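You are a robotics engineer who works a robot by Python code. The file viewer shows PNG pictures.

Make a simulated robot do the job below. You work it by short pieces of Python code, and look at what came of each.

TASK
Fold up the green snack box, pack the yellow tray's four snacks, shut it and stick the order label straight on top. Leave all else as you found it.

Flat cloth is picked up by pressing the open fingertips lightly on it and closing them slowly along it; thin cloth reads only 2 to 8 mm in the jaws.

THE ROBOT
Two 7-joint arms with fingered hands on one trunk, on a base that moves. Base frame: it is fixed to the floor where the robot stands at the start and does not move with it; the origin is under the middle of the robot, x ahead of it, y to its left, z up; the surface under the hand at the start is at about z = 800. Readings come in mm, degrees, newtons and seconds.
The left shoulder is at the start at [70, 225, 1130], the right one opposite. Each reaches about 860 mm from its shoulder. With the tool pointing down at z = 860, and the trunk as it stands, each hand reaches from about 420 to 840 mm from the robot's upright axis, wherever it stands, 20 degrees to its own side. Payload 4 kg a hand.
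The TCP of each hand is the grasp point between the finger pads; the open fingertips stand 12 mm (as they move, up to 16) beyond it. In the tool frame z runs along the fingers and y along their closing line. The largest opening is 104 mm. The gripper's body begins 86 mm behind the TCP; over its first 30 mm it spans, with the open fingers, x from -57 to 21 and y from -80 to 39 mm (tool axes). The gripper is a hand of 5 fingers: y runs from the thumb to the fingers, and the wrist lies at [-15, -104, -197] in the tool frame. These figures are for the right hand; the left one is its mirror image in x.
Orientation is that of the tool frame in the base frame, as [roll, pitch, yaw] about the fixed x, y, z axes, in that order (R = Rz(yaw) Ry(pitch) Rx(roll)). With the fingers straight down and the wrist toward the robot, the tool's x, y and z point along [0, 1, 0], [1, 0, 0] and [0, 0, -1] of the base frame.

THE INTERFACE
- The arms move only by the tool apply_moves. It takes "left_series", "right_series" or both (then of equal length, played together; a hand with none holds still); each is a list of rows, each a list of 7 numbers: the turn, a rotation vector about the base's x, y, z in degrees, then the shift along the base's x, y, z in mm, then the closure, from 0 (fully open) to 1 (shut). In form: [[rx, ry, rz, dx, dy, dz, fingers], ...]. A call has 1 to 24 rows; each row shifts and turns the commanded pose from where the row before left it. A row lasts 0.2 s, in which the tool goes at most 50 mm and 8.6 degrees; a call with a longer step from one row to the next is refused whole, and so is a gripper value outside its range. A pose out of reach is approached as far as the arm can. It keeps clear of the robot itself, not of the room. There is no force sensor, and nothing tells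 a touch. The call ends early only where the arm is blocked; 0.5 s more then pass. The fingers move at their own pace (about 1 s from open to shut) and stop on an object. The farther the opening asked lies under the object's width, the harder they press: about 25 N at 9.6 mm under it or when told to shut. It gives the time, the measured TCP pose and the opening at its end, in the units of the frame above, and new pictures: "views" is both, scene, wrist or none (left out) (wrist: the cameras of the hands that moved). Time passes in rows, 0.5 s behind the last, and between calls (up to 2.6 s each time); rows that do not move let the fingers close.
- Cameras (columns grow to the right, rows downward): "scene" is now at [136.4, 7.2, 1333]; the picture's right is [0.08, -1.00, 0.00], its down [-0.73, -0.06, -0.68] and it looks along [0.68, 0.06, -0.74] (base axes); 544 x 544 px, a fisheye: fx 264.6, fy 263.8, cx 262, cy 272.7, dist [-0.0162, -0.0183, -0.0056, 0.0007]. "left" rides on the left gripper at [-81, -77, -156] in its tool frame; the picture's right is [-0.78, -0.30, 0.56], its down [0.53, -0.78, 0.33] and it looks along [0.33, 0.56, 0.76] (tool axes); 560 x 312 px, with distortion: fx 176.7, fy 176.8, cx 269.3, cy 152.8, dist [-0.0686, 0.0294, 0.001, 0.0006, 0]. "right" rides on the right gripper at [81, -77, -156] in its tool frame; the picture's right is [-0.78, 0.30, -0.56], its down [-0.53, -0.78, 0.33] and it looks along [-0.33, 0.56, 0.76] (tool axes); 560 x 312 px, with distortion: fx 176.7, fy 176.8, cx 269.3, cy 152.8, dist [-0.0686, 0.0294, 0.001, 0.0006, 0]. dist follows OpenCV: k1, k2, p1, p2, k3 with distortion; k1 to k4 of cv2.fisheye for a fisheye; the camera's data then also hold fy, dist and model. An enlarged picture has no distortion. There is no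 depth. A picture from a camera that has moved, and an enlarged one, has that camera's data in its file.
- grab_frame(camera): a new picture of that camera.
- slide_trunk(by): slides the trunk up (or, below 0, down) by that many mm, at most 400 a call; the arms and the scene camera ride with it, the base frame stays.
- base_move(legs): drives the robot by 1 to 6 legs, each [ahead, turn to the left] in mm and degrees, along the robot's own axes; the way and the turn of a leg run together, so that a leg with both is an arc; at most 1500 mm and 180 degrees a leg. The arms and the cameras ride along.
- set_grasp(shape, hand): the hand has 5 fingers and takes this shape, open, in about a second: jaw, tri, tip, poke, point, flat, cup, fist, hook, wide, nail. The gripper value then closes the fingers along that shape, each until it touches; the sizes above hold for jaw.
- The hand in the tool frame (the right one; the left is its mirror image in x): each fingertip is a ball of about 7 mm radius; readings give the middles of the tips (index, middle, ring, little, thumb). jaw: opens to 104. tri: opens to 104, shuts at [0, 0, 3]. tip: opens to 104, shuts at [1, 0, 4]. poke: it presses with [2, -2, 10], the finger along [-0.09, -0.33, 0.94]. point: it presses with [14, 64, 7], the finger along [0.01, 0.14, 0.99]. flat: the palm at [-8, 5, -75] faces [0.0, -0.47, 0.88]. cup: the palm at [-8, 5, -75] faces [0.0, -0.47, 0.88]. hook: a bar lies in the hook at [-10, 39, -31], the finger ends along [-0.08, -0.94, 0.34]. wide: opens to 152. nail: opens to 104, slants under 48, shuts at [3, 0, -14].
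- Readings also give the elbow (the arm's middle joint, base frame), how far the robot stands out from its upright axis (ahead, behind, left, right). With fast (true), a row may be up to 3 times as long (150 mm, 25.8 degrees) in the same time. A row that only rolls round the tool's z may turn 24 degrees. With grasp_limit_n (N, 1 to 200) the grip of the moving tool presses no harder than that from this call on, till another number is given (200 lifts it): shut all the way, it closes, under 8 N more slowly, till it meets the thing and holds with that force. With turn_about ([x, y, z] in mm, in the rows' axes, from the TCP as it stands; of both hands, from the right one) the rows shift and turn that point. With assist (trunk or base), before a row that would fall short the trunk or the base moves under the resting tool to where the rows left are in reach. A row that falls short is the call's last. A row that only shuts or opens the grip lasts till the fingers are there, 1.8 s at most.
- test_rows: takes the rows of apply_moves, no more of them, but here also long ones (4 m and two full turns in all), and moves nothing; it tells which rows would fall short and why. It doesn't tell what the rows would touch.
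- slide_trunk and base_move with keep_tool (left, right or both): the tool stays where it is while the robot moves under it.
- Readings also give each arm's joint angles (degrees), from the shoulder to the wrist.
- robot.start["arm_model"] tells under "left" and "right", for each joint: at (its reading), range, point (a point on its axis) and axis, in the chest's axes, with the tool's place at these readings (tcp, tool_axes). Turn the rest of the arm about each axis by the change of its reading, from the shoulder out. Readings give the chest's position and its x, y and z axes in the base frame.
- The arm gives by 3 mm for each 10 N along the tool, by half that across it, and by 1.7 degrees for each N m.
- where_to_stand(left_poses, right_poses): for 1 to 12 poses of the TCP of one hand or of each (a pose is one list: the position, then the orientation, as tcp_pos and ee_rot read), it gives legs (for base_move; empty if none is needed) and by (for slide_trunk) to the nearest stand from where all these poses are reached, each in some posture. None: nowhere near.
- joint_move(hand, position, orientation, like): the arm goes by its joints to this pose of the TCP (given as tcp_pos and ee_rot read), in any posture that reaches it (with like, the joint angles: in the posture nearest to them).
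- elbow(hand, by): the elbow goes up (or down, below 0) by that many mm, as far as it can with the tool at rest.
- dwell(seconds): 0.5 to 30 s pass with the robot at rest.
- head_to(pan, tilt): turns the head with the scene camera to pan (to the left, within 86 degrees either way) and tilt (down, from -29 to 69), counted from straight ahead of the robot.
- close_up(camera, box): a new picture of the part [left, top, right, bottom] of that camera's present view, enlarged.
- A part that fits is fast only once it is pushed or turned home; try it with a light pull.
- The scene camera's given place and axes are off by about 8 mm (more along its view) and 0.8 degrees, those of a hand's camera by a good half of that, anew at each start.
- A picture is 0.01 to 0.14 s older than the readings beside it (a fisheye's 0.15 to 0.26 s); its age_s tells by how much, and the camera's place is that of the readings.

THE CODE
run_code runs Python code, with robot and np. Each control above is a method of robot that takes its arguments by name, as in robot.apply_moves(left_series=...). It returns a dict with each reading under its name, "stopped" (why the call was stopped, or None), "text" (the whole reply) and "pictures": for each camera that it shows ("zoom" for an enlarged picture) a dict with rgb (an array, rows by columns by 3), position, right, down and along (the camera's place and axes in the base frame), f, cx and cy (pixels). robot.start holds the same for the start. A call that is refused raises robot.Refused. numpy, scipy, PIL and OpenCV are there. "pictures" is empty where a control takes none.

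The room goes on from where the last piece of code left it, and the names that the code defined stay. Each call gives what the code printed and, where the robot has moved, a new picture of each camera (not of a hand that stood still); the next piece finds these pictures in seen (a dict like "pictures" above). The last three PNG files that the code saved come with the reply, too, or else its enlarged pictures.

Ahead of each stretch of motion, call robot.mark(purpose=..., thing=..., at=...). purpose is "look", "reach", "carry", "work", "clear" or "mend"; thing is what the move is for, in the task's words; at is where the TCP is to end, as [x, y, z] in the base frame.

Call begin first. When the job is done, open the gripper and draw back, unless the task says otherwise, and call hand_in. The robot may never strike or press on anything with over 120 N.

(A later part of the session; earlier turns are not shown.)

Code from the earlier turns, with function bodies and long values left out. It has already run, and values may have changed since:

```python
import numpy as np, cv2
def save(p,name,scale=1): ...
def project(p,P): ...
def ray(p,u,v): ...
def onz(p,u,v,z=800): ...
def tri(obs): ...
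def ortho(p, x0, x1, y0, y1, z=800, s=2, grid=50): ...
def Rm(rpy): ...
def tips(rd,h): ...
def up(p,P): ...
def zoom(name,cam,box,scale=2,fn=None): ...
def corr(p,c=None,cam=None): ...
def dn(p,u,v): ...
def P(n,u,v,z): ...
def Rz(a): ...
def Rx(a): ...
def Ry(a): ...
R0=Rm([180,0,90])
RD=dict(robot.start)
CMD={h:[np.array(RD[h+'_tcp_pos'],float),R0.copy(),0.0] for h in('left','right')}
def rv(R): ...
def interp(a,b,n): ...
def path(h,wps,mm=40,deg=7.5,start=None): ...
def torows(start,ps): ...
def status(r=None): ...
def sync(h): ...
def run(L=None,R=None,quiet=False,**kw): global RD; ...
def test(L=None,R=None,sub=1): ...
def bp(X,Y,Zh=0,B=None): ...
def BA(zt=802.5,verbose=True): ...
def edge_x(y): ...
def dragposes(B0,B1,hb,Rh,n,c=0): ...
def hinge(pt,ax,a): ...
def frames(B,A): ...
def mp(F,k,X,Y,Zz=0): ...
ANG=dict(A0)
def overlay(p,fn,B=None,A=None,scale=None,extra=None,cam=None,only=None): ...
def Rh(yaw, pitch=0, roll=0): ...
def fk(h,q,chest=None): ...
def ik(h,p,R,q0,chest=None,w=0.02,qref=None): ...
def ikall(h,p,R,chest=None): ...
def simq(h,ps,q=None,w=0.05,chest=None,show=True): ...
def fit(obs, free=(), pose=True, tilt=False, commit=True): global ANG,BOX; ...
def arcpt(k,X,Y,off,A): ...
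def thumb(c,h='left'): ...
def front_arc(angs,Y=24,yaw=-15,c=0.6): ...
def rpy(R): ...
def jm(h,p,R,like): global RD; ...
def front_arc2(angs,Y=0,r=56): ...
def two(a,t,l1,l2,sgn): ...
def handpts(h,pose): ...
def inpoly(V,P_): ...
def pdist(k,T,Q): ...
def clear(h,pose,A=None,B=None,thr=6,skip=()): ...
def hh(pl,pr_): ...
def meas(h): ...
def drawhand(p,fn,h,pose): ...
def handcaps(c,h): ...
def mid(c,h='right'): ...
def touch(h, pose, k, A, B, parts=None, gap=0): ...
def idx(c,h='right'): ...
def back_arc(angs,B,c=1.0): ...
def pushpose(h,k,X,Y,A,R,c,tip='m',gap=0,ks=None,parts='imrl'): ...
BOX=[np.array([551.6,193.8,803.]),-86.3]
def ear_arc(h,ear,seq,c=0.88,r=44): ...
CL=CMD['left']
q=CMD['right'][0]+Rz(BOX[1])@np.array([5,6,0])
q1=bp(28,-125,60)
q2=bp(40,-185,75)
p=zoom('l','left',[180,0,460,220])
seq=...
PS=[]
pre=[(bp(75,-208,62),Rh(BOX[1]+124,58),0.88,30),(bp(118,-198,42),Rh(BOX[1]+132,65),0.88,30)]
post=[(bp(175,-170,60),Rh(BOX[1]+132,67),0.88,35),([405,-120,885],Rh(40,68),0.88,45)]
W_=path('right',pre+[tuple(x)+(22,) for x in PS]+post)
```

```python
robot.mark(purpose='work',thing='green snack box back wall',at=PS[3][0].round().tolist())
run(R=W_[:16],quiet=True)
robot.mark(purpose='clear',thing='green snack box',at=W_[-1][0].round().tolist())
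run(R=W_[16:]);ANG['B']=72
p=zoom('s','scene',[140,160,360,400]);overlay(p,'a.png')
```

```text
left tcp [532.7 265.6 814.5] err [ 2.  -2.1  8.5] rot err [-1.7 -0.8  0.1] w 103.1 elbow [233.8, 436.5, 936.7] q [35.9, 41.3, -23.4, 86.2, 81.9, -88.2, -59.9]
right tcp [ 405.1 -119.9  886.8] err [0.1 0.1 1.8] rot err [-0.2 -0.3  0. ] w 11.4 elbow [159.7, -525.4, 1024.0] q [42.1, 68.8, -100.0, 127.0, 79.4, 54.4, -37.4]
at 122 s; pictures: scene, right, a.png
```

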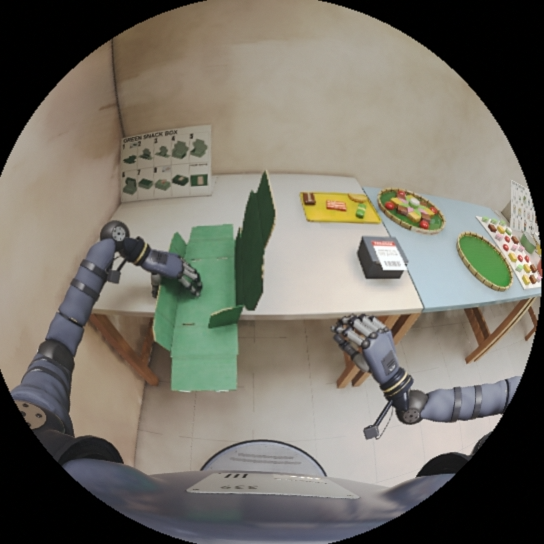

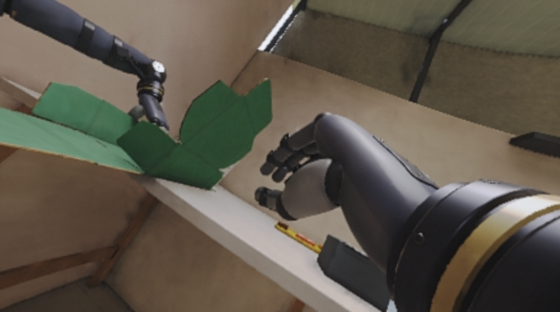

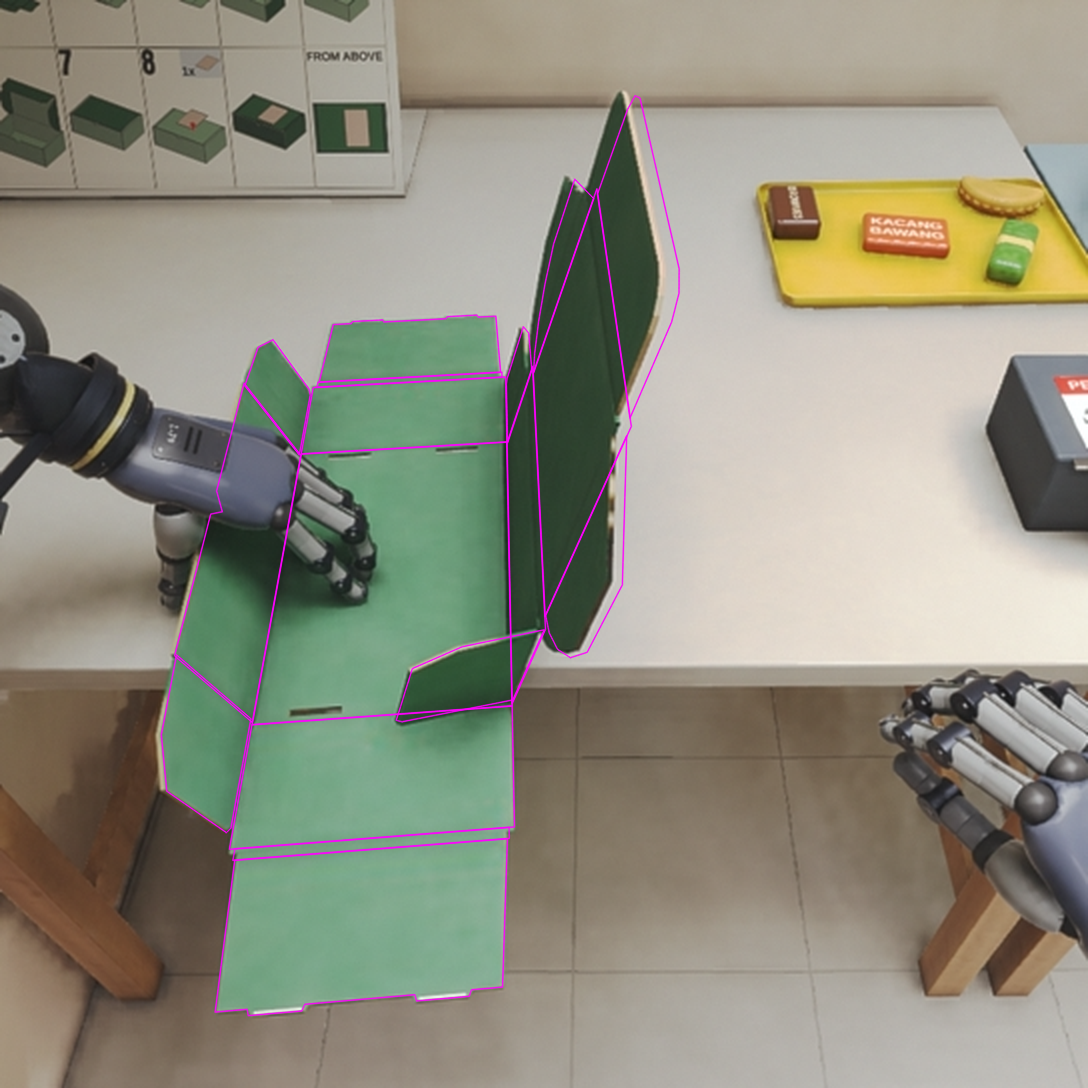

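```python
ANG.update(B=73,lid=1,F=72,eBR=71)
g=arcpt('F',-124,8,-0.8,{'F':72})
robot.mark(purpose='reach',thing='green snack box front wall',at=g.round().tolist())
Lp=path('left',[(bp(-82,-12,26),Rh(BOX[1],3),0.05,12),(g,Rh(BOX[1],16),0.55,14),(None,None,0.8),(None,None,1.0),(None,None,1.0),(None,None,1.0)])
run(L=Lp,quiet=True)
hb=(CMD['left'][0]-BOX[0])@Rz(BOX[1]);hb[2]+=2;Rrel=Rz(-BOX[1])@CMD['left'][1]
BT=[np.array([563.,130,803.]),-35.]
Lp=dragposes(BOX,BT,hb,Rrel,10,1.0)
robot.mark(purpose='carry',thing='green snack box',at=Lp[-1][0].round().tolist())
run(L=Lp);BOX=[BT[0].copy(),BT[1]]
p=zoom('s','scene',[140,160,360,400]);overlay(p,'a.png')
```

```text
left tcp [491.6 189.9 849.3] err [0.2 0.  0.8] rot err [-0.1  0.2  0.1] w 0.3 elbow [130.8, 427.3, 873.8] q [9.1, 38.9, -10.6, 124.7, 48.6, -65.2, -2.2]
right tcp [ 404.6 -120.   885. ] err [-0.4  0.   0. ] rot err [-0.2 -0.2  0. ] w 11.4 elbow [160.1, -524.8, 1021.8] q [42.0, 68.7, -100.0, 126.9, 79.3, 54.5, -37.4]
at 129 s; pictures: scene, left, a.png
```

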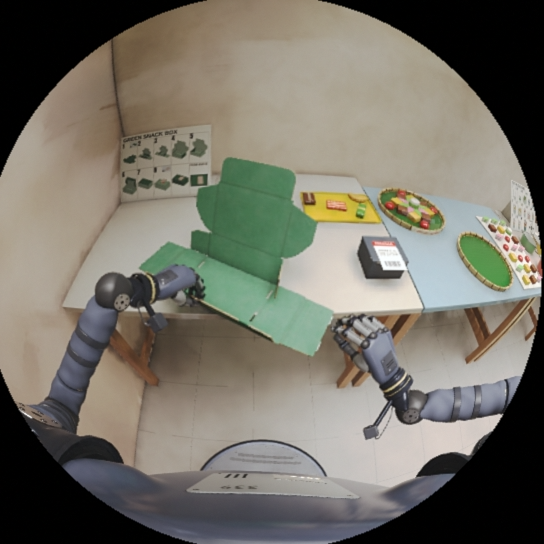

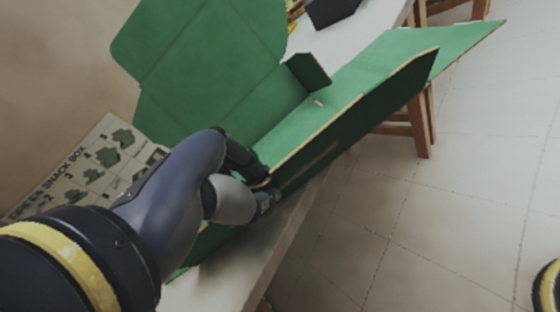

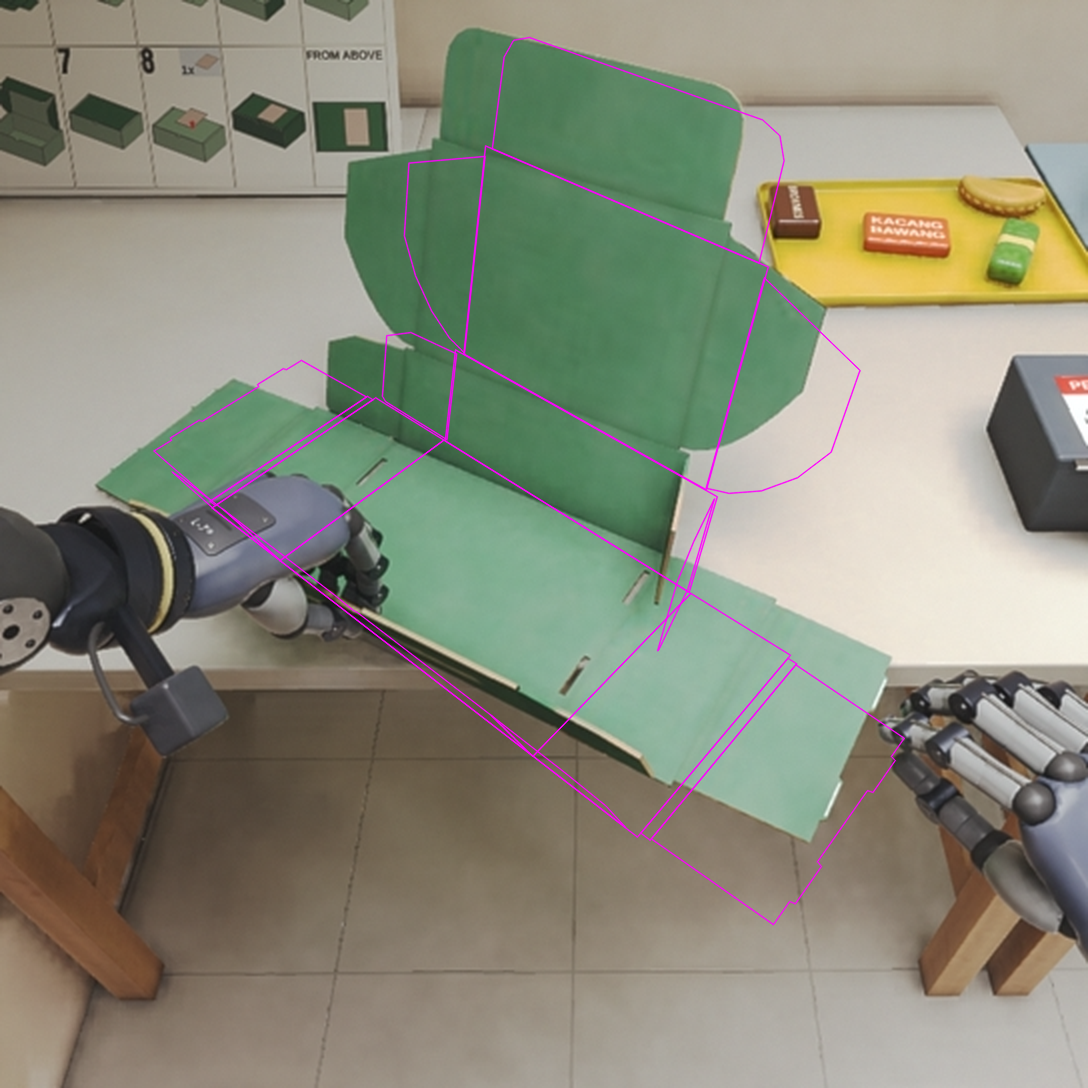

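```python
BOX=[np.array([572.,150,803.]),-24.]
fit([('s',96,486,'IL',-70.5,279.5),('s',234,379,'IL',70.5,279.5),('s',810,840,'IR',-70.5,-279.5),('s',891,657,'IR',70.5,-279.5),('s',575,675,'base',-41,-111.5),('s',637,587,'base',41,-111.5),('s',371,472,'base',41,111.5),('s',517,685,'F',-154.3,-116),('s',687,452,'B',155.5,-116),('s',731,222,'lid',304.5,-107.5),('s',434,139,'lid',304.5,107.5),('s',658,603,'eBR',82,-187)],free=['F','B','lid','eBR'])
hb=(CMD['left'][0]-BOX[0])@Rz(BOX[1]);Rrel=Rz(-BOX[1])@CMD['left'][1];print(hb)
BT=[np.array([552.,135,803.]),-35.]
Lp=dragposes(BOX,BT,hb,Rrel,4,1.0)
robot.mark(purpose='carry',thing='green snack box',at=Lp[-1][0].round().tolist())
run(L=Lp);BOX=[BT[0].copy(),BT[1]]
p=zoom('s','scene',[140,160,360,400]);overlay(p,'a.png')
```

```text
box [572.4 144.1 803. ] [-24.8] {'F': np.float64(72.5), 'B': np.float64(69.9), 'lid': np.float64(-1.2), 'eBR': np.float64(69.2)} res [0.2 1.9 1.4 1.1 1.2 1.2 1.1 1.6 1.9 0.3 2.  0.6]
[-92.73721973   7.47743939  45.50138615]
left tcp [482.  194.4 849.7] err [1.7 0.1 1.2] rot err [-0.   0.  -0.1] w 0.3 elbow [129.0, 451.1, 893.1] q [9.2, 43.6, -9.8, 121.9, 62.8, -62.8, -14.7]
right tcp [ 404.7 -119.9  885. ] err [-0.3  0.1  0. ] rot err [-0.2 -0.2  0. ] w 11.4 elbow [160.1, -524.8, 1021.8] q [42.0, 68.7, -100.0, 126.9, 79.3, 54.5, -37.4]
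at 130 s; pictures: scene, left, a.png
```

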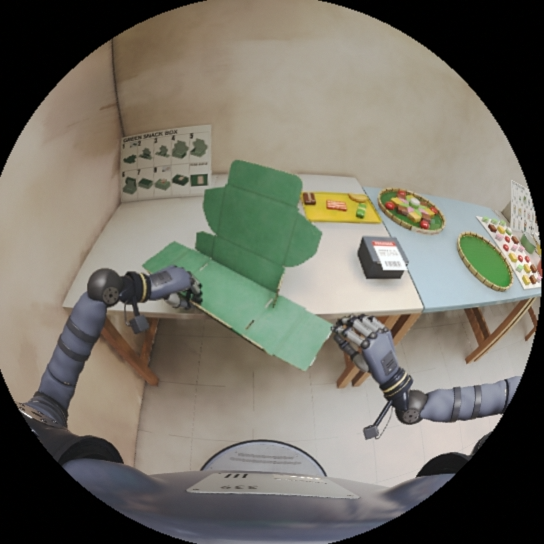

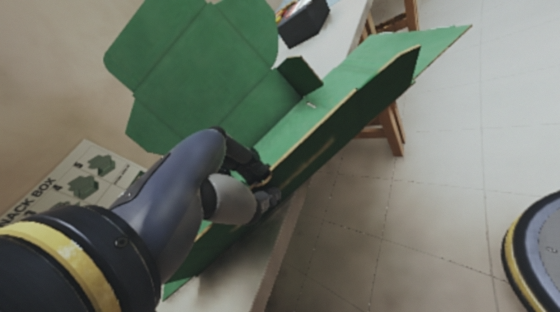

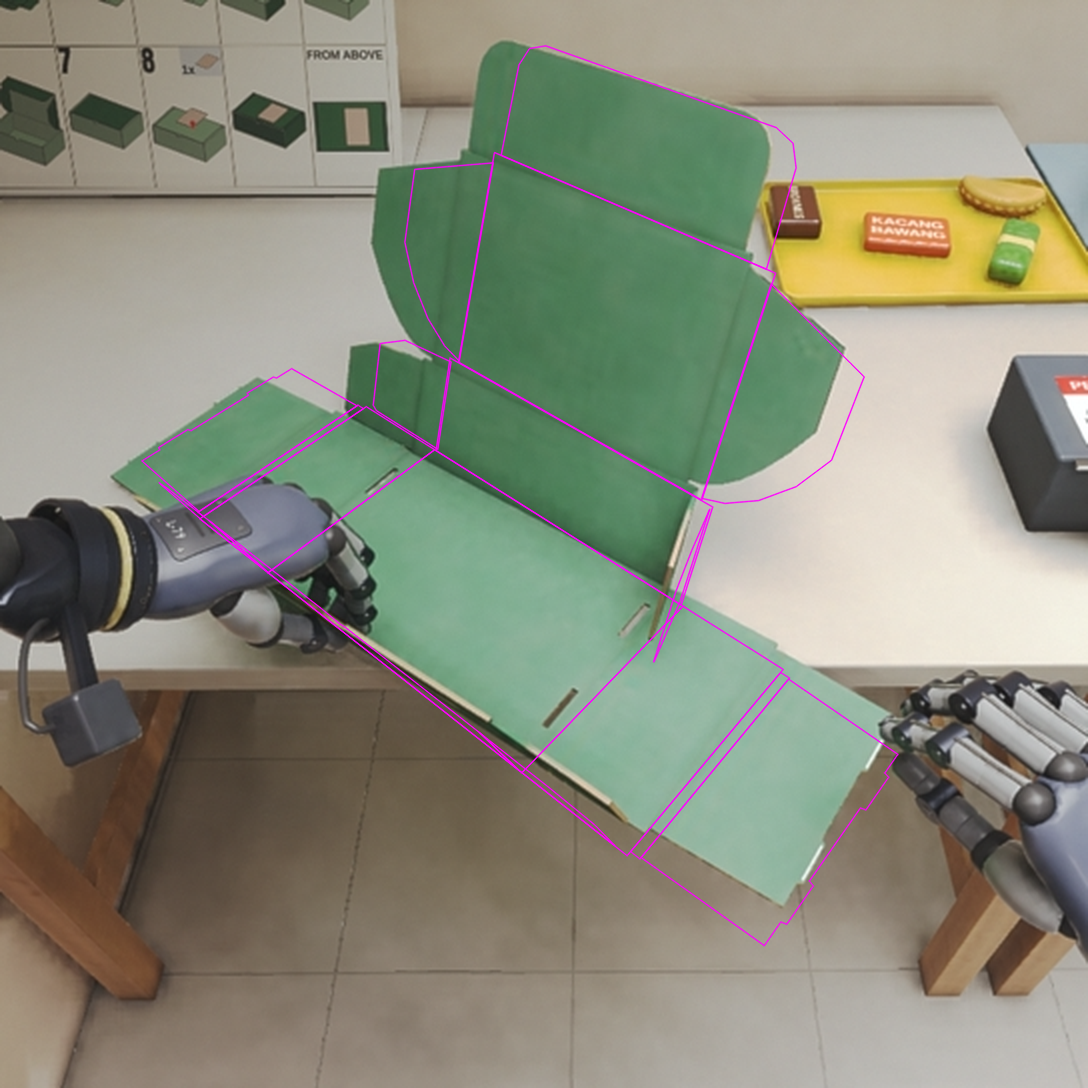

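```python
BOX=[np.array([556.,140,803.]),-30.]
fit([('s',111,476,'IL',-70.5,279.5),('s',257,378,'IL',70.5,279.5),('s',784,905,'IR',-70.5,-279.5),('s',560,708,'base',-41,-111.5),('s',634,620,'base',41,-111.5),('s',381,481,'base',41,111.5),('s',491,719,'F',-154.3,-116),('s',697,486,'B',155.5,-116),('s',752,254,'lid',304.5,-107.5),('s',462,151,'lid',304.5,107.5),('s',651,638,'eBR',82,-187)],free=['F','B','lid','eBR'])
def holdpose(h,X,Y,c,pit=-1.5,hz=3.5,rel=0):
    R=Rh(BOX[1]+rel,pit);m=mid(c,h);return [bp(X,Y,hz+3.8)-R@m+[0,0,-0.0],R,c]
for c in(0.0,0.2,0.3,0.4,0.5):
    x=holdpose('left',-18,51,c);print(c,((x[0]-BOX[0])@Rz(BOX[1])).round(1),clear('left',x,{'F':87},thr=12))
ANG['F']=86
seq=[(-16,72,45,50,42),(0,78,45,50,42),(22,86,50,50,44),(45,89,58,50,46),(68,88,68,50,48),(90,87,80,50,48),(112,87,92,52,46),(135,87,98,54,44)]
EP=ear_arc('right','eFR',seq,r=45)
ANG['F']=72
W_=path('right',[(bp(-100,-270,75),Rh(BOX[1]+60,60),0.88,40),(bp(-135,-215,55),Rh(BOX[1]+48,52),0.88,35)]+[tuple(x)+(20,) for x in EP])
for x in W_[:10]: print(((x[0]-BOX[0])@Rz(BOX[1])).round(),clear('right',x,thr=5))
print([hh(holdpose('left',-18,51,0.3),x) for x in EP])
_=simq('right',EP);test(R=W_)
```

```text
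box [555.8 142.4 803. ] [-30.1] {'F': np.float64(72.8), 'B': np.float64(68.6), 'lid': np.float64(-0.6), 'eBR': np.float64(69.6)} res [1.5 1.2 1.  0.8 0.8 0.9 0.9 1.  1.2 2.1 0.7]
0.0 [-76.9  40.   12.6] base:m3(in)0,i3(in)0,r3(in)4 | TABLE:m3 3
0.2 [-66.5  40.   12.4] base:m3(in)0,i3(in)0,r3(in)4 | F:t0(out)5 | TABLE:m3 3
0.3 [-61.3  40.   12.2] base:m3(in)0,i3(in)0,r3(in)4 | F:t0(out)0 | TABLE:m3 3
0.4 [-56.1  40.   12.1] base:m3(in)0,i3(in)0,r3(in)4,t2(in)12 | F:t0(out)-4,t1(out)6,t2(out)7 | TABLE:m3 3
0.5 [-50.9  40.   12. ] base:m3(in)0,i3(in)0,r3(in)4,t2(in)4 | F:t0(out)-8,t2(out)-4,t1(out)-1 | TABLE:m3 3
-16 [353.  92. 824.] eFR:l3(out)-1,l2(out)0
0 [367.  71. 834.] eFR:l3(out)0,r2(out)3,r3(out)3
22 [393.  49. 840.] eFR:r3(out)0,r2(out)1,l3(out)2
45 [417.  40. 841.] eFR:r3(out)0,m3(out)2,m2(out)2,r2(out)3
68 [436.  42. 842.] eFR:m2(out)-0,m3(out)0,i3(out)0,r3(out)2
90 [449.  48. 843.] eFR:i3(out)0,m3(out)3,m2(out)3,i2(out)3
112 [457.  58. 842.] eFR:i3(out)0,i2(out)4
135 [462.  71. 842.] eFR:i3(out)0,i2(out)4
[ -33. -292.   80.] 
[ -66. -281.   77.] 
[-100. -270.   75.] 
[-118. -243.   65.] 
[-135. -215.   55.] 
[-139. -198.   47.] 
[-143. -180.   38.] 
[-146. -163.   30.] 
[-150. -146.   21.] 
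[-139. -151.   26.] 
['cam-i1 114', 'cam-i1 114', 'cam-i1 119', 'cam-i1 123', 'cam-i1 123', 'cam-i1 120', 'cam-i1 116', 'cam-i1 109']
0 [  22.   13.  -95.  118.  115.   86. -102.] 0.1 [ 191. -283.  827.]
1 [  24.   17.  -94.  122.  118.   85. -102.] 0.0 [ 199. -305.  835.]
2 [ 29.  25. -92. 126. 123.  77. -99.] 0.0 [ 217. -348.  859.]
3 [ 34.  32. -91. 126. 129.  65. -94.] 0.0 [ 233. -386.  890.]
4 [ 40.  38. -90. 124. 132.  50. -88.] 0.0 [ 247. -412.  921.]
5 [ 45.  41. -89. 119. 130.  31. -80.] 0.0 [ 255. -427.  944.]
6 [ 32.  38. -68. 111. 124.   2. -80.] 0.2 [ 220. -415.  904.]
7 [ 27.  33. -59. 105. 127. -11. -87.] 0.1 [ 211. -391.  880.]
every row is in reach
right fingertips at the last pose, as now bent (base frame): [[461.0, 83.0, 851.0], [476.0, 78.0, 851.0], [491.0, 68.0, 854.0], [501.0, 54.0, 863.0], [460.0, 66.0, 829.0]]
at 130 s; pictures: scene
```

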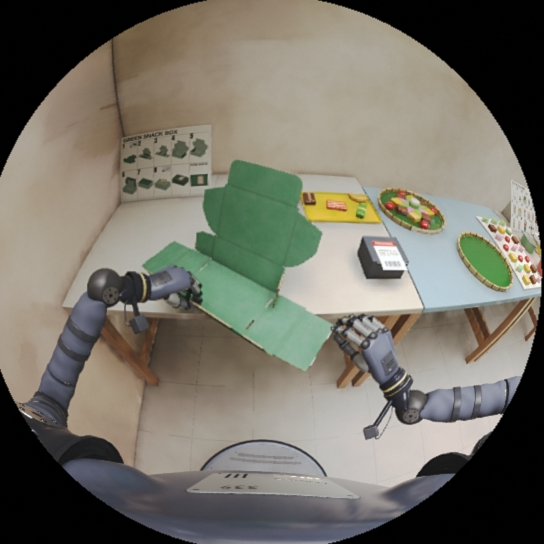

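```python
def holdpose(h,X,Y,c,pit=-1.5,press=8,rel=0):
    R=Rh(BOX[1]+rel,pit);m=mid(c,h);return [bp(X,Y,7.2-press)-R@m,R,c]
H0=holdpose('left',-18,51,0.0);H1=holdpose('left',-18,51,0.3)
Lp=path('left',[(None,None,0.8),(None,None,0.6),(bp(-86,22,44),Rh(BOX[1]-4,9),0.25,15),(H0[0]+[0,0,22],H0[1],0,14),(H0[0],None,0,8),(H1[0],None,0.3,6)])
robot.mark(purpose='reach',thing='green snack box',at=H1[0].round().tolist())
Rp_=path('right',[(bp(-100,-270,75),Rh(BOX[1]+60,60),0.88,18),(bp(-140,-215,55),Rh(BOX[1]+48,52),0.88,18)])
Rp_=[CMD['right']]*max(0,len(Lp)-len(Rp_))+Rp_
run(L=Lp,R=Rp_);ANG['F']=87
p=zoom('s','scene',[140,200,350,400]);overlay(p,'a.png')
p=zoom('l','left',[150,0,560,260]);overlay(p,'b.png')
```

```text
left tcp [524.3 207.1 813.7] err [ 1.4 -0.7  6.6] rot err [-0.8 -1.5 -0.1] w 86.7 elbow [193.1, 417.2, 889.6] q [23.6, 37.0, -21.7, 111.5, 44.9, -78.2, 2.6]
right tcp [325.6  26.9 859. ] err [-1.3  0.2  1. ] rot err [-0.1  0.2 -0.1] w 11.4 elbow [173.5, -355.4, 843.7] q [20.7, 26.6, -97.4, 132.9, 110.4, 83.9, -103.5]
at 135 s; pictures: scene, right, left, a.png, b.png
```

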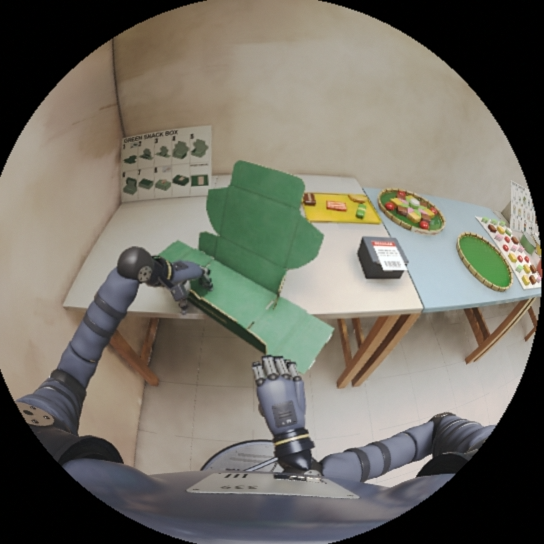

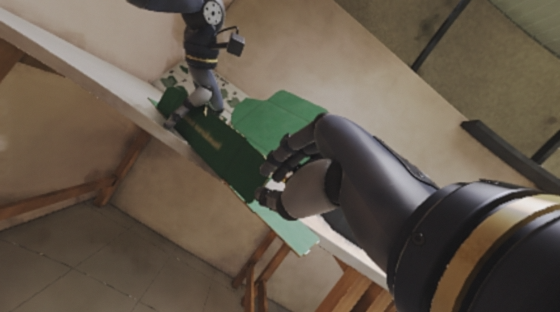

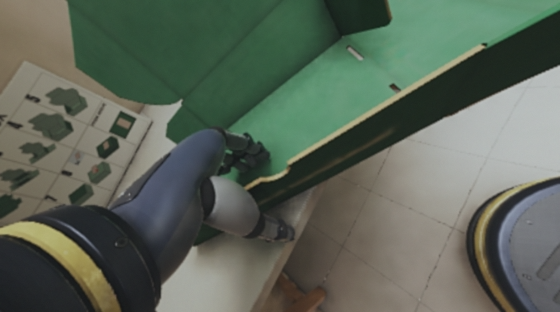

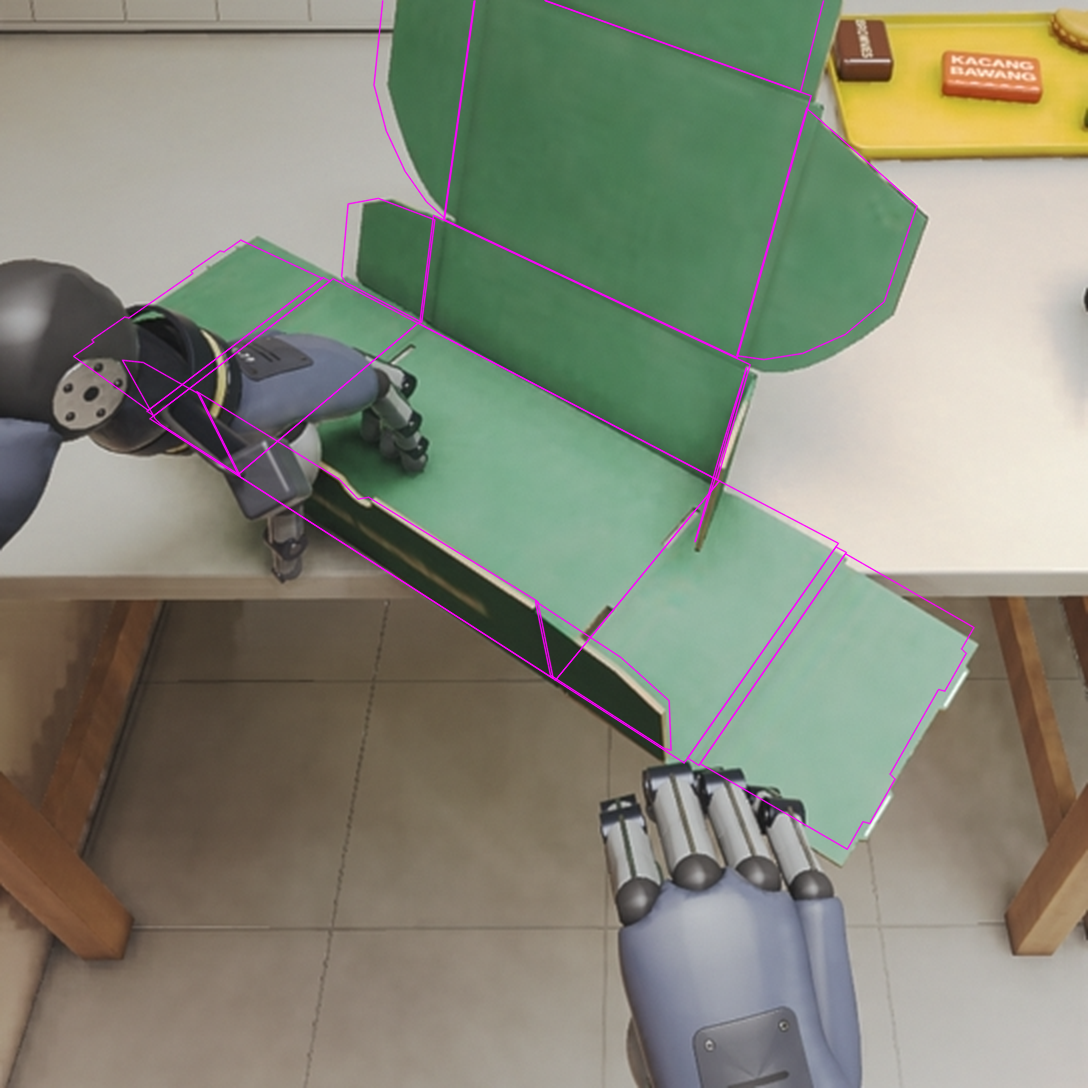

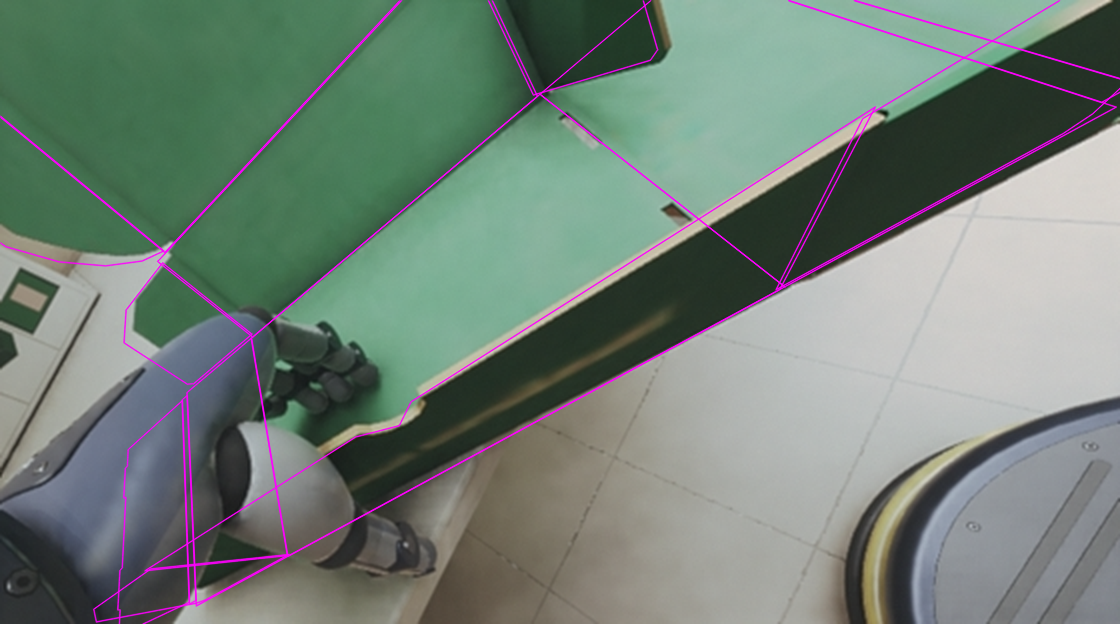

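```python
fit([('s',257,236,'IL',70.5,279.5),('s',842,864,'IR',-70.5,-279.5),('s',978,644,'IR',70.5,-279.5),('s',599,620,'base',-41,-111.5),('s',680,527,'base',41,-111.5),('s',397,358,'base',41,111.5),('s',534,604,'F',-154.3,-116),('s',755,374,'B',155.5,-116),('s',823,106,'lid',304.5,-107.5),('s',697,550,'eBR',82,-187),('l',581,131,'base',41,-111.5),('l',883,112,'F',-154.3,-116)],free=['F','B','lid','eBR'])
Rn=Rz(-30.1)@Ry(3.5)@R0;ft=CMD['left'][0]+CMD['left'][1]@mid(0.3,'left')
H2=[ft-Rn@mid(0.27,'left')+[0,0,-0.5],Rn,0.27]
seq=[(-14,86,45,50,46),(0,86,45,50,45),(22,88,50,50,45),(45,90,58,50,46),(68,89,68,51,48),(90,87,78,53,46),(112,86,84,55,43),(134,86,88,57,40)]
EP=ear_arc('right','eFR',seq,r=46)
W_=path('right',[tuple(x)+(20,) for x in EP]);test(R=W_)
robot.mark(purpose='work',thing='green snack box ear',at=EP[-1][0].round().tolist())
run(L=path('left',[(H2[0],H2[1],H2[2],2)]),R=W_);ANG.update(eFR=132)
p=zoom('s','scene',[160,220,330,390]);overlay(p,'a.png')
p=zoom('l','left',[200,0,560,200]);overlay(p,'b.png');print(RD['right_fingertips'])
```

```text
box [555.3 139.  803. ] [-32.1] {'F': np.float64(87.8), 'B': np.float64(69.8), 'lid': np.float64(-1.9), 'eBR': np.float64(69.5)} res [1.1 1.2 0.7 6.4 1.3 0.6 0.9 0.9 1.3 0.7 2.  1.6]
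-14 [358.  83. 838.] eFR:l3(out)-0
0 [372.  65. 840.] eFR:l3(out)-3,r3(out)-0,r2(out)1
22 [390.  49. 841.] eFR:r3(out)0,r2(out)2,l3(out)3
45 [414.  41. 841.] eFR:r3(out)0,m3(out)2,m2(out)2,r2(out)3
68 [433.  42. 842.] eFR:m3(out)-0,i3(out)0,m2(out)0,r3(out)2
90 [443.  50. 843.] eFR:i3(out)-0,m3(out)3,i2(out)4,m2(out)4
112 [450.  60. 843.] eFR:i3(out)0,i2(out)4
134 [454.  71. 843.] eFR:i3(out)-0,i2(out)4
every row is in reach
right fingertips at the last pose, as now bent (base frame): [[455.0, 82.0, 852.0], [469.0, 73.0, 853.0], [481.0, 61.0, 855.0], [488.0, 44.0, 864.0], [451.0, 66.0, 830.0]]
left tcp [525.2 207.8 816.7] err [ 3.5 -0.6  8.5] rot err [-0.4 -1.9 -0.1] w 77.9 elbow [204.7, 418.0, 894.1] q [25.3, 36.7, -22.6, 110.9, 44.8, -80.5, 3.1]
right tcp [452.6  69.7 844.6] err [-1.6 -0.8  1.7] rot err [0.1 0.1 0.1] w 11.5 elbow [243.5, -413.5, 919.9] q [39.2, 37.8, -82.3, 111.3, 101.3, 21.4, -56.3]
[[5.7, 13.3, 4.0], [-11.1, 12.7, 3.9], [-26.8, 14.0, 0.4], [-42.6, 16.6, -13.4], [-0.4, -14.0, 2.3]]
at 139 s; pictures: scene, right, left, a.png, b.png
```

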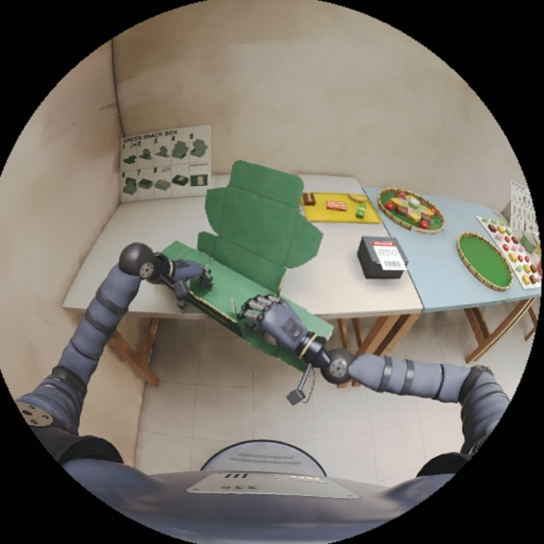

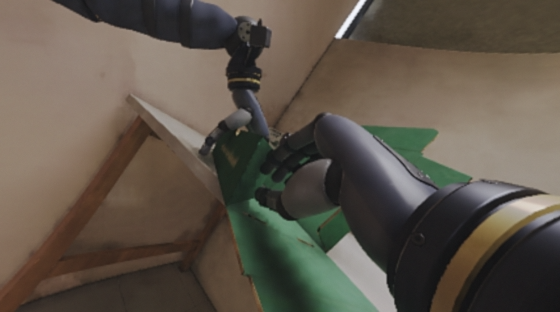

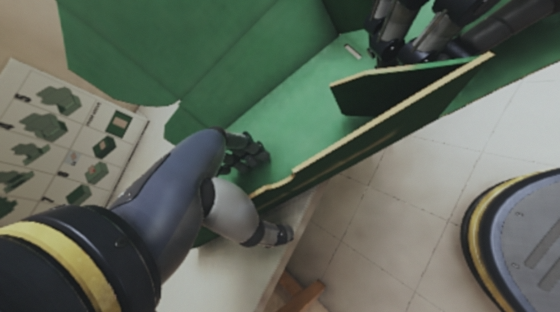

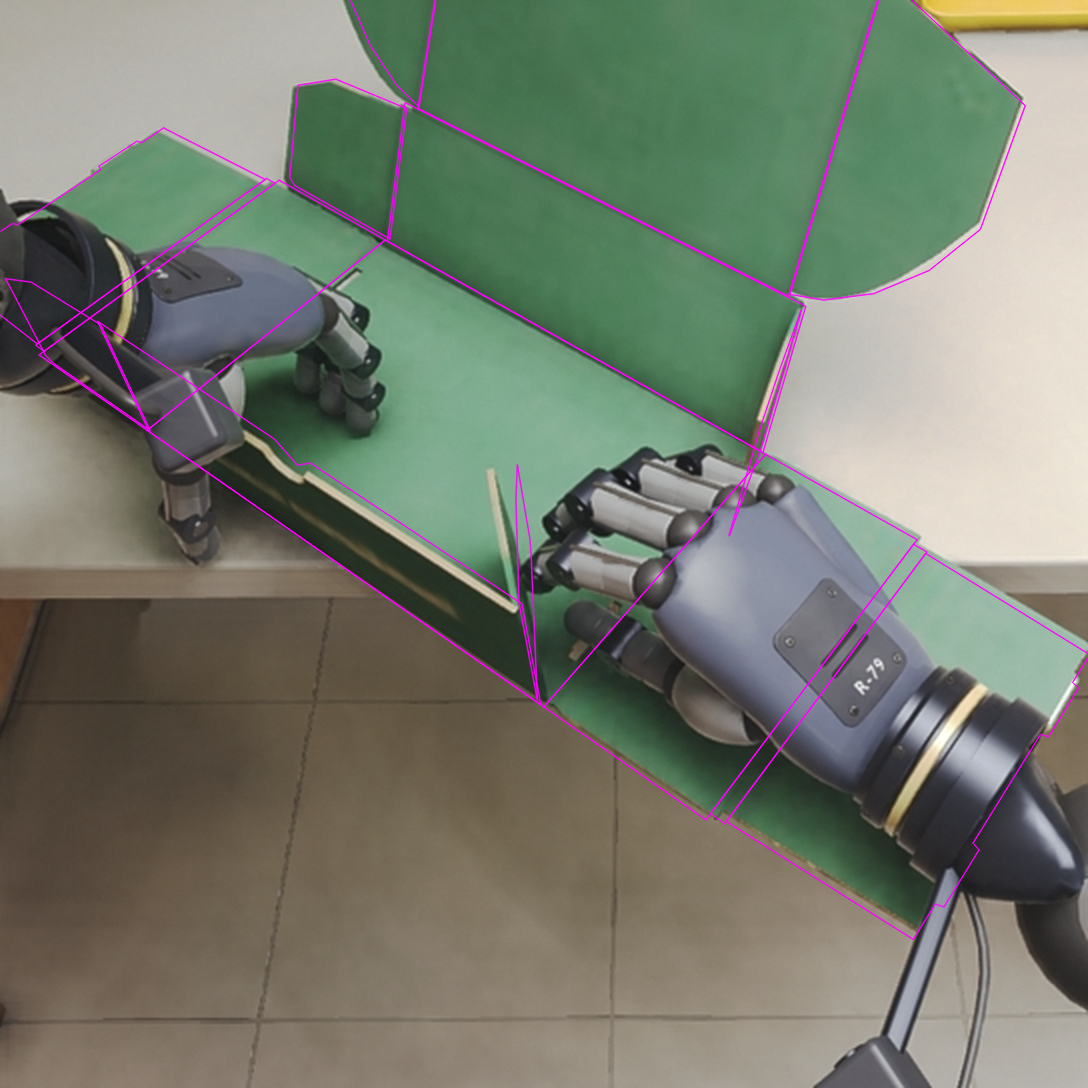

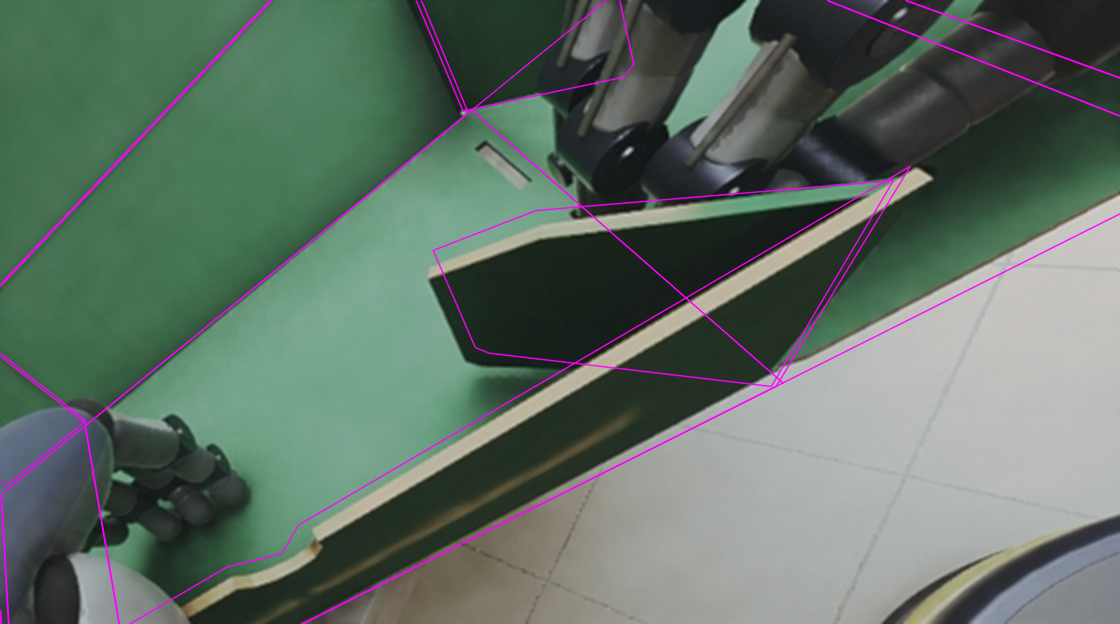

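```python
fit([('s',161,131,'IL',70.5,279.5),('s',515,609,'F',-154.3,-116),('s',490,470,'eFR',-136,-188),('s',803,305,'B',155.5,-116),('s',918,931,'IR',-70.5,-279.5),('s',920,538,'SR',78,-195.5),('s',760,452,'base',78,-117.5),('l',503,165,'base',41,-111.5),('l',922,171,'F',-154.3,-116),('l',430,272,'eFR',-136,-188)],free=['F','eFR'])
ANG.update(eFR=71)
def sidepose(h,side,T,M,X=-25,dpsi=0):
    # T,M: thumb and middle tip centres in (s inward from the side crease, height); hand faces inward
    sg=-1 if side=='R' else 1;T=np.array(T,float);M=np.array(M,float);d=M-T
    w=np.sqrt(max(d@d-1.3**2,1))/2;c=float(np.clip(1-(w-7)/52,0,1))
    pit=np.degrees(np.arctan2(d[1],d[0]))+np.degrees(np.arctan2(1.3,2*w))
    R=Rh(BOX[1]-sg*90+dpsi,pit);t=bp(X,sg*(117.5-T[0]),T[1])
    return [t-R@np.array([0,-w,2.5]),R,c]
def sideA(side,th,phi): return {'S'+side:th,'T'+side:phi/2,'I'+side:phi/2}
def lift_pose(h,side,th,phi,pit,l,c=0.88,X=-25,ref='tip'):
    sg=-1 if side=='R' else 1;R=Rh(BOX[1]-sg*90,pit);A=sideA(side,th,phi);a=dict(ANG);a.update(A)
    t=mp(frames(BOX,a),'S'+side,X+(11 if True else 0),sg*(117.5+l),-9)
    loc=mid(c,h) if ref=='tip' else [x[2] for x in handcaps(c,h) if x[0]=='m1'][0]
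    return touch(h,[t-R@loc,R,c],['S'+side],A,BOX)
def rollM(phi,a,off=9):
    f=np.radians(phi);c2=np.array([6.5*np.sin(f/2),78+6.5*np.cos(f/2)])
    return c2+a*np.array([np.sin(f),np.cos(f)])+off*np.array([-np.cos(f),np.sin(f)])
LS=[(-9,0,74,64,'pip'),(5,0,74,66,'pip'),(20,0,74,68,'pip'),(35,0,74,70,'pip'),(48,0,73,73,'pip'),(60,8,72,42,'tip'),(70,12,70,52,'tip'),(80,10,67,60,'tip'),(90,4,64,64,'tip')]
LP=[lift_pose('right','R',th,ph,pit,l,ref=rf) for th,ph,pit,l,rf in LS]
for s_,x in zip(LS,LP): print(s_[:2],((x[0]-BOX[0])@Rz(BOX[1])).round(),clear('right',x,sideA('R',*s_[:2]),thr=4))
RS=[(15,(-20,50),(-6,84)),(32,(-14,46),rollM(32,22)),(50,(-9,44),rollM(50,37)),(70,(-8,44),rollM(70,41)),(90,(-8,44),rollM(90,43)),(110,(-8,44),rollM(110,44)),(130,(-8,42),rollM(130,44)),(150,(-8,40),rollM(150,44)),(168,(-8,38),rollM(168,43))]
RP=[sidepose('right','R',T,M) for ph,T,M in RS]
for s_,x in zip(RS,RP): print(s_[0],((x[0]-BOX[0])@Rz(BOX[1])).round(),round(x[2],2),round(np.degrees(np.arccos(-x[1][2,2]))),clear('right',x,{**sideA('R',90,s_[0]),'eFR':90,'eBR':90},thr=4),'||',hh(meas('left'),x))
ap=[(bp(-42,-140,52),Rh(BOX[1]+88,58),0.88,25),(bp(-30,-230,58),Rh(BOX[1]+90,62),0.88,45),(bp(-25,-305,35),Rh(BOX[1]+90,68),0.88,45),(bp(-25,-308,-25),Rh(BOX[1]+90,73),0.88,45),(bp(-25,-268,-72),Rh(BOX[1]+90,74),0.88,45),(LP[0][0]+[0,0,-4],None,None,40)]
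WA=path('right',ap)
for x in WA: print(((x[0]-BOX[0])@Rz(BOX[1])).round(),clear('right',x,thr=5))
WL=path('right',[tuple(x)+(20,) for x in LP[1:]],start=WA[-1]);WR=path('right',[tuple(x)+(15,) for x in RP],start=WL[-1])
print(len(WA),len(WL),len(WR));_=simq('right',(WA+WL+WR)[::3]);test(R=WA+WL);test(R=WA+WL+WR)
```

```text
box [555.5 139.1 803. ] [-31.6] {'F': np.float64(85.5), 'eFR': np.float64(137.9)} res [1.6 1.3 2.1 0.9 1.5 1.7 2.2 0.5 1.2 2. ]
(-9, 0) [ -23. -157.  -74.] SR:m1(out)-0,m2(out)2,r1(out)3,i1(out)4 | TR:m1(out)-1,r1(out)2,i1(out)2 | IR:m1(out)-4,i1(out)-4,r1(out)-1,palm(out)-0
(5, 0) [ -23. -163.  -57.] SR:m1(out)0,m2(out)1,r1(out)3 | TR:m1(out)1 | IR:m1(out)2
(20, 0) [ -23. -163.  -39.] SR:m1(out)0,m2(out)1 | TR:m1(out)3
(35, 0) [ -23. -159.  -21.] SR:m1(out)0,m2(out)1 | TR:m1(out)3,m2(out)4
(48, 0) [ -23. -154.   -6.] eFR:m3(out)0 | SR:m1(out)-0,m2(out)1,m3(out)3 | TR:m1(out)1,m2(out)2
(60, 8) [ -25. -156.   19.] eFR:m3(out)2 | SR:m2(out)0,m3(out)1,i3(out)3,i2(out)3 | TR:m2(out)3
(70, 12) [ -25. -152.   35.] eFR:m3(out)-3,i3(out)3,m2(out)4 | SR:m3(out)0,i3(out)0,m2(out)0,r3(out)2 | TR:m2(out)2,m3(out)3
(80, 10) [ -25. -145.   47.] eFR:m3(in)-7,i3(out)-4 | SR:m3(out)0,i3(out)0,r3(out)3,m2(out)3 | TR:m2(out)3,m3(out)3
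(90, 4) [ -25. -136.   54.] eFR:i3(in)-4,t2(out)-4,i2(out)1,m3(in)3 | SR:m3(out)-0,i3(out)0,r3(out)3 | TR:m3(out)4
15 [ -25. -133.   68.] 0.78 70 SR:m3(out)-0,i3(out)0,r3(out)4 | TR:m3(out)-2,i3(out)-2,r3(out)1 | IR:m3(out)-2,i3(out)-2,r3(out)1 || cam-i2 127
32 [ -25. -125.   78.] 0.51 73 IR:m3(out)0,i3(out)0 || cam-i3 112
50 [ -25. -112.   81.] 0.38 65 eFR:t2(out)3 | SR:t2(out)-0 | IR:m3(out)0,i3(out)0 || cam-i2 99
70 [ -25. -104.   77.] 0.39 54 eFR:t2(out)2 | SR:t2(out)-1 | IR:m3(out)0,i3(out)0,r3(out)4 || palm-i3 92
90 [ -25. -100.   70.] 0.43 42 eFR:t2(out)2 | SR:t2(out)-1 | IR:m3(out)0,i3(out)0,r3(out)4 || palm-i3 84
110 [-25. -98.  62.] 0.5 29 eFR:t2(out)2 | SR:t2(out)-1 | IR:m3(out)0,i3(out)0,r3(out)3 || i1-m2 81
130 [ -25. -100.   54.] 0.6 19 eFR:t2(out)2 | SR:t2(out)-1 | IR:m3(out)0,i3(out)0,r3(out)3 || palm-m1 78
150 [ -25. -104.   46.] 0.71 10 eFR:t2(out)2 | SR:t2(out)-1 | IR:m3(out)0,i3(out)0,r3(out)2 || i1-m1 75
168 [ -25. -110.   41.] 0.83 3 eFR:t2(out)2 | SR:t2(out)-1 | IR:m3(out)0,i3(out)0,r3(out)2,l3(out)3 || i1-m1 80
[ -46. -126.   46.] eFR:i2(in)-5,t2(out)-5,i3(in)-4,m2(in)2
[ -42. -140.   52.] eFR:m3(in)-7,i3(out)-6,r3(in)-3,m2(out)1
[ -38. -170.   54.] 
[ -34. -200.   56.] 
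[ -30. -230.   58.] 
[ -28. -268.   46.] 
[ -25. -305.   35.] 
[ -25. -306.    5.] 
[ -25. -308.  -25.] 
[ -25. -288.  -48.] 
[ -25. -268.  -72.] 
[ -24. -231.  -74.] 
[ -24. -194.  -76.] 
[ -23. -157.  -78.] 
14 10 15
0 [ 39.  41. -82. 113.  98.  21. -53.] 0.0 [ 238. -425.  926.]
1 [ 44.  54. -91. 119.  76.  30. -29.] 0.1 [ 214. -481.  977.]
2 [  42.   66. -101.  114.   52.   53.   -9.] 0.1 [ 167. -520. 1014.]
3 [  35.   51. -102.   92.   49.   67.   -7.] 0.0 [ 194. -471.  945.]
4 [ 36.  36. -99.  79.  52.  64.  -6.] 0.0 [ 231. -402.  901.]
5 [ 38.  34. -98.  81.  53.  60.  -8.] 0.0 [ 243. -392.  902.]
6 [ 41.  38. -95.  92.  58.  51. -12.] 0.0 [ 246. -413.  922.]
7 [ 43.  42. -92. 103.  64.  42. -17.] 0.0 [ 245. -433.  940.]
8 [ 45.  42. -89. 107.  69.  36. -21.] 0.0 [ 252. -430.  944.]
9 [ 46.  40. -85. 109.  79.  26. -30.] 0.1 [ 260. -422.  944.]
10 [  73.   38. -108.  114.  128.   28.  -58.] 0.2 [ 328. -412. 1043.]
11 [  98.   26. -127.  115.  160.   28.  -63.] 0.1 [ 371. -356. 1158.]
12 [ 117.    7. -144.  111.  164.   22.  -40.] 0.1 [ 370. -256. 1263.]
every row is in reach
right fingertips at the last pose, as now bent (base frame): [[463.0, 48.0, 868.0], [477.0, 39.0, 867.0], [489.0, 27.0, 869.0], [497.0, 10.0, 877.0], [461.0, 34.0, 843.0]]
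right hand would fall short: row 24 (row 24: joint 3, 5 at its end (1 is at the shoulder); short by 5.0 mm and 4.0 degrees; another posture of the arm reaches the last pose; with assist the robot looks for a place from which the rows are in reach)
right fingertips at the last pose, as now bent (base frame): [[478.0, 74.0, 842.0], [492.0, 65.0, 842.0], [506.0, 56.0, 846.0], [521.0, 49.0, 859.0], [469.0, 47.0, 841.0]]
at 139 s; pictures: scene
```

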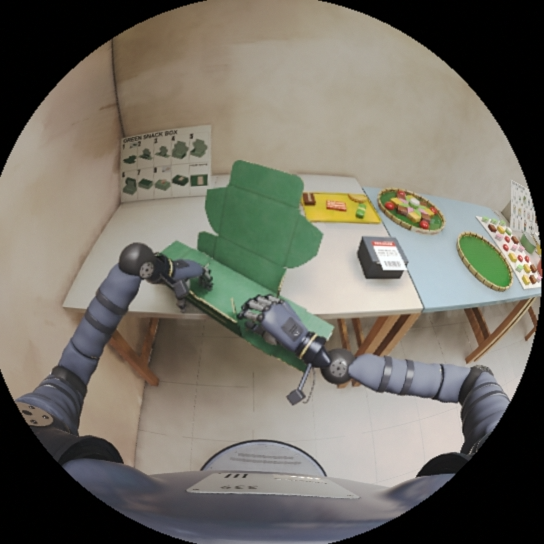

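```python
robot.mark(purpose='reach',thing='green snack box side wall',at=WA[-1][0].round().tolist())
run(R=WA,quiet=True)
p=zoom('l','left',[200,0,560,200]);overlay(p,'c.png')
robot.mark(purpose='work',thing='green snack box side wall',at=LP[-1][0].round().tolist())
run(R=path('right',[tuple(x)+(16,) for x in LP[1:6]]));ANG.update(sideA('R',58,8))
p=zoom('s','scene',[160,220,330,390]);overlay(p,'a.png')
p=zoom('l','left',[200,0,560,200]);overlay(p,'b.png');print(RD['right_fingertips'])
```

```text
left tcp [526.2 208.4 817. ] err [ 4.5 -0.   8.8] rot err [-0.4 -1.6  0.1] w 75.8 elbow [204.7, 418.0, 894.1] q [25.4, 36.6, -22.6, 110.8, 44.9, -80.6, 3.1]
right tcp [450.8  18.5 824.2] err [-1.6 -0.8  2. ] rot err [ 0.4 -0.1 -0.3] w 12.0 elbow [234.3, -427.5, 927.4] q [39.2, 41.2, -90.5, 99.1, 57.9, 45.1, -13.5]
[[5.7, 13.3, 4.0], [-11.1, 12.7, 3.9], [-26.8, 14.0, 0.4], [-42.6, 16.6, -13.4], [-0.4, -14.0, 2.3]]
at 145 s; pictures: scene, right, c.png, a.png, b.png
```

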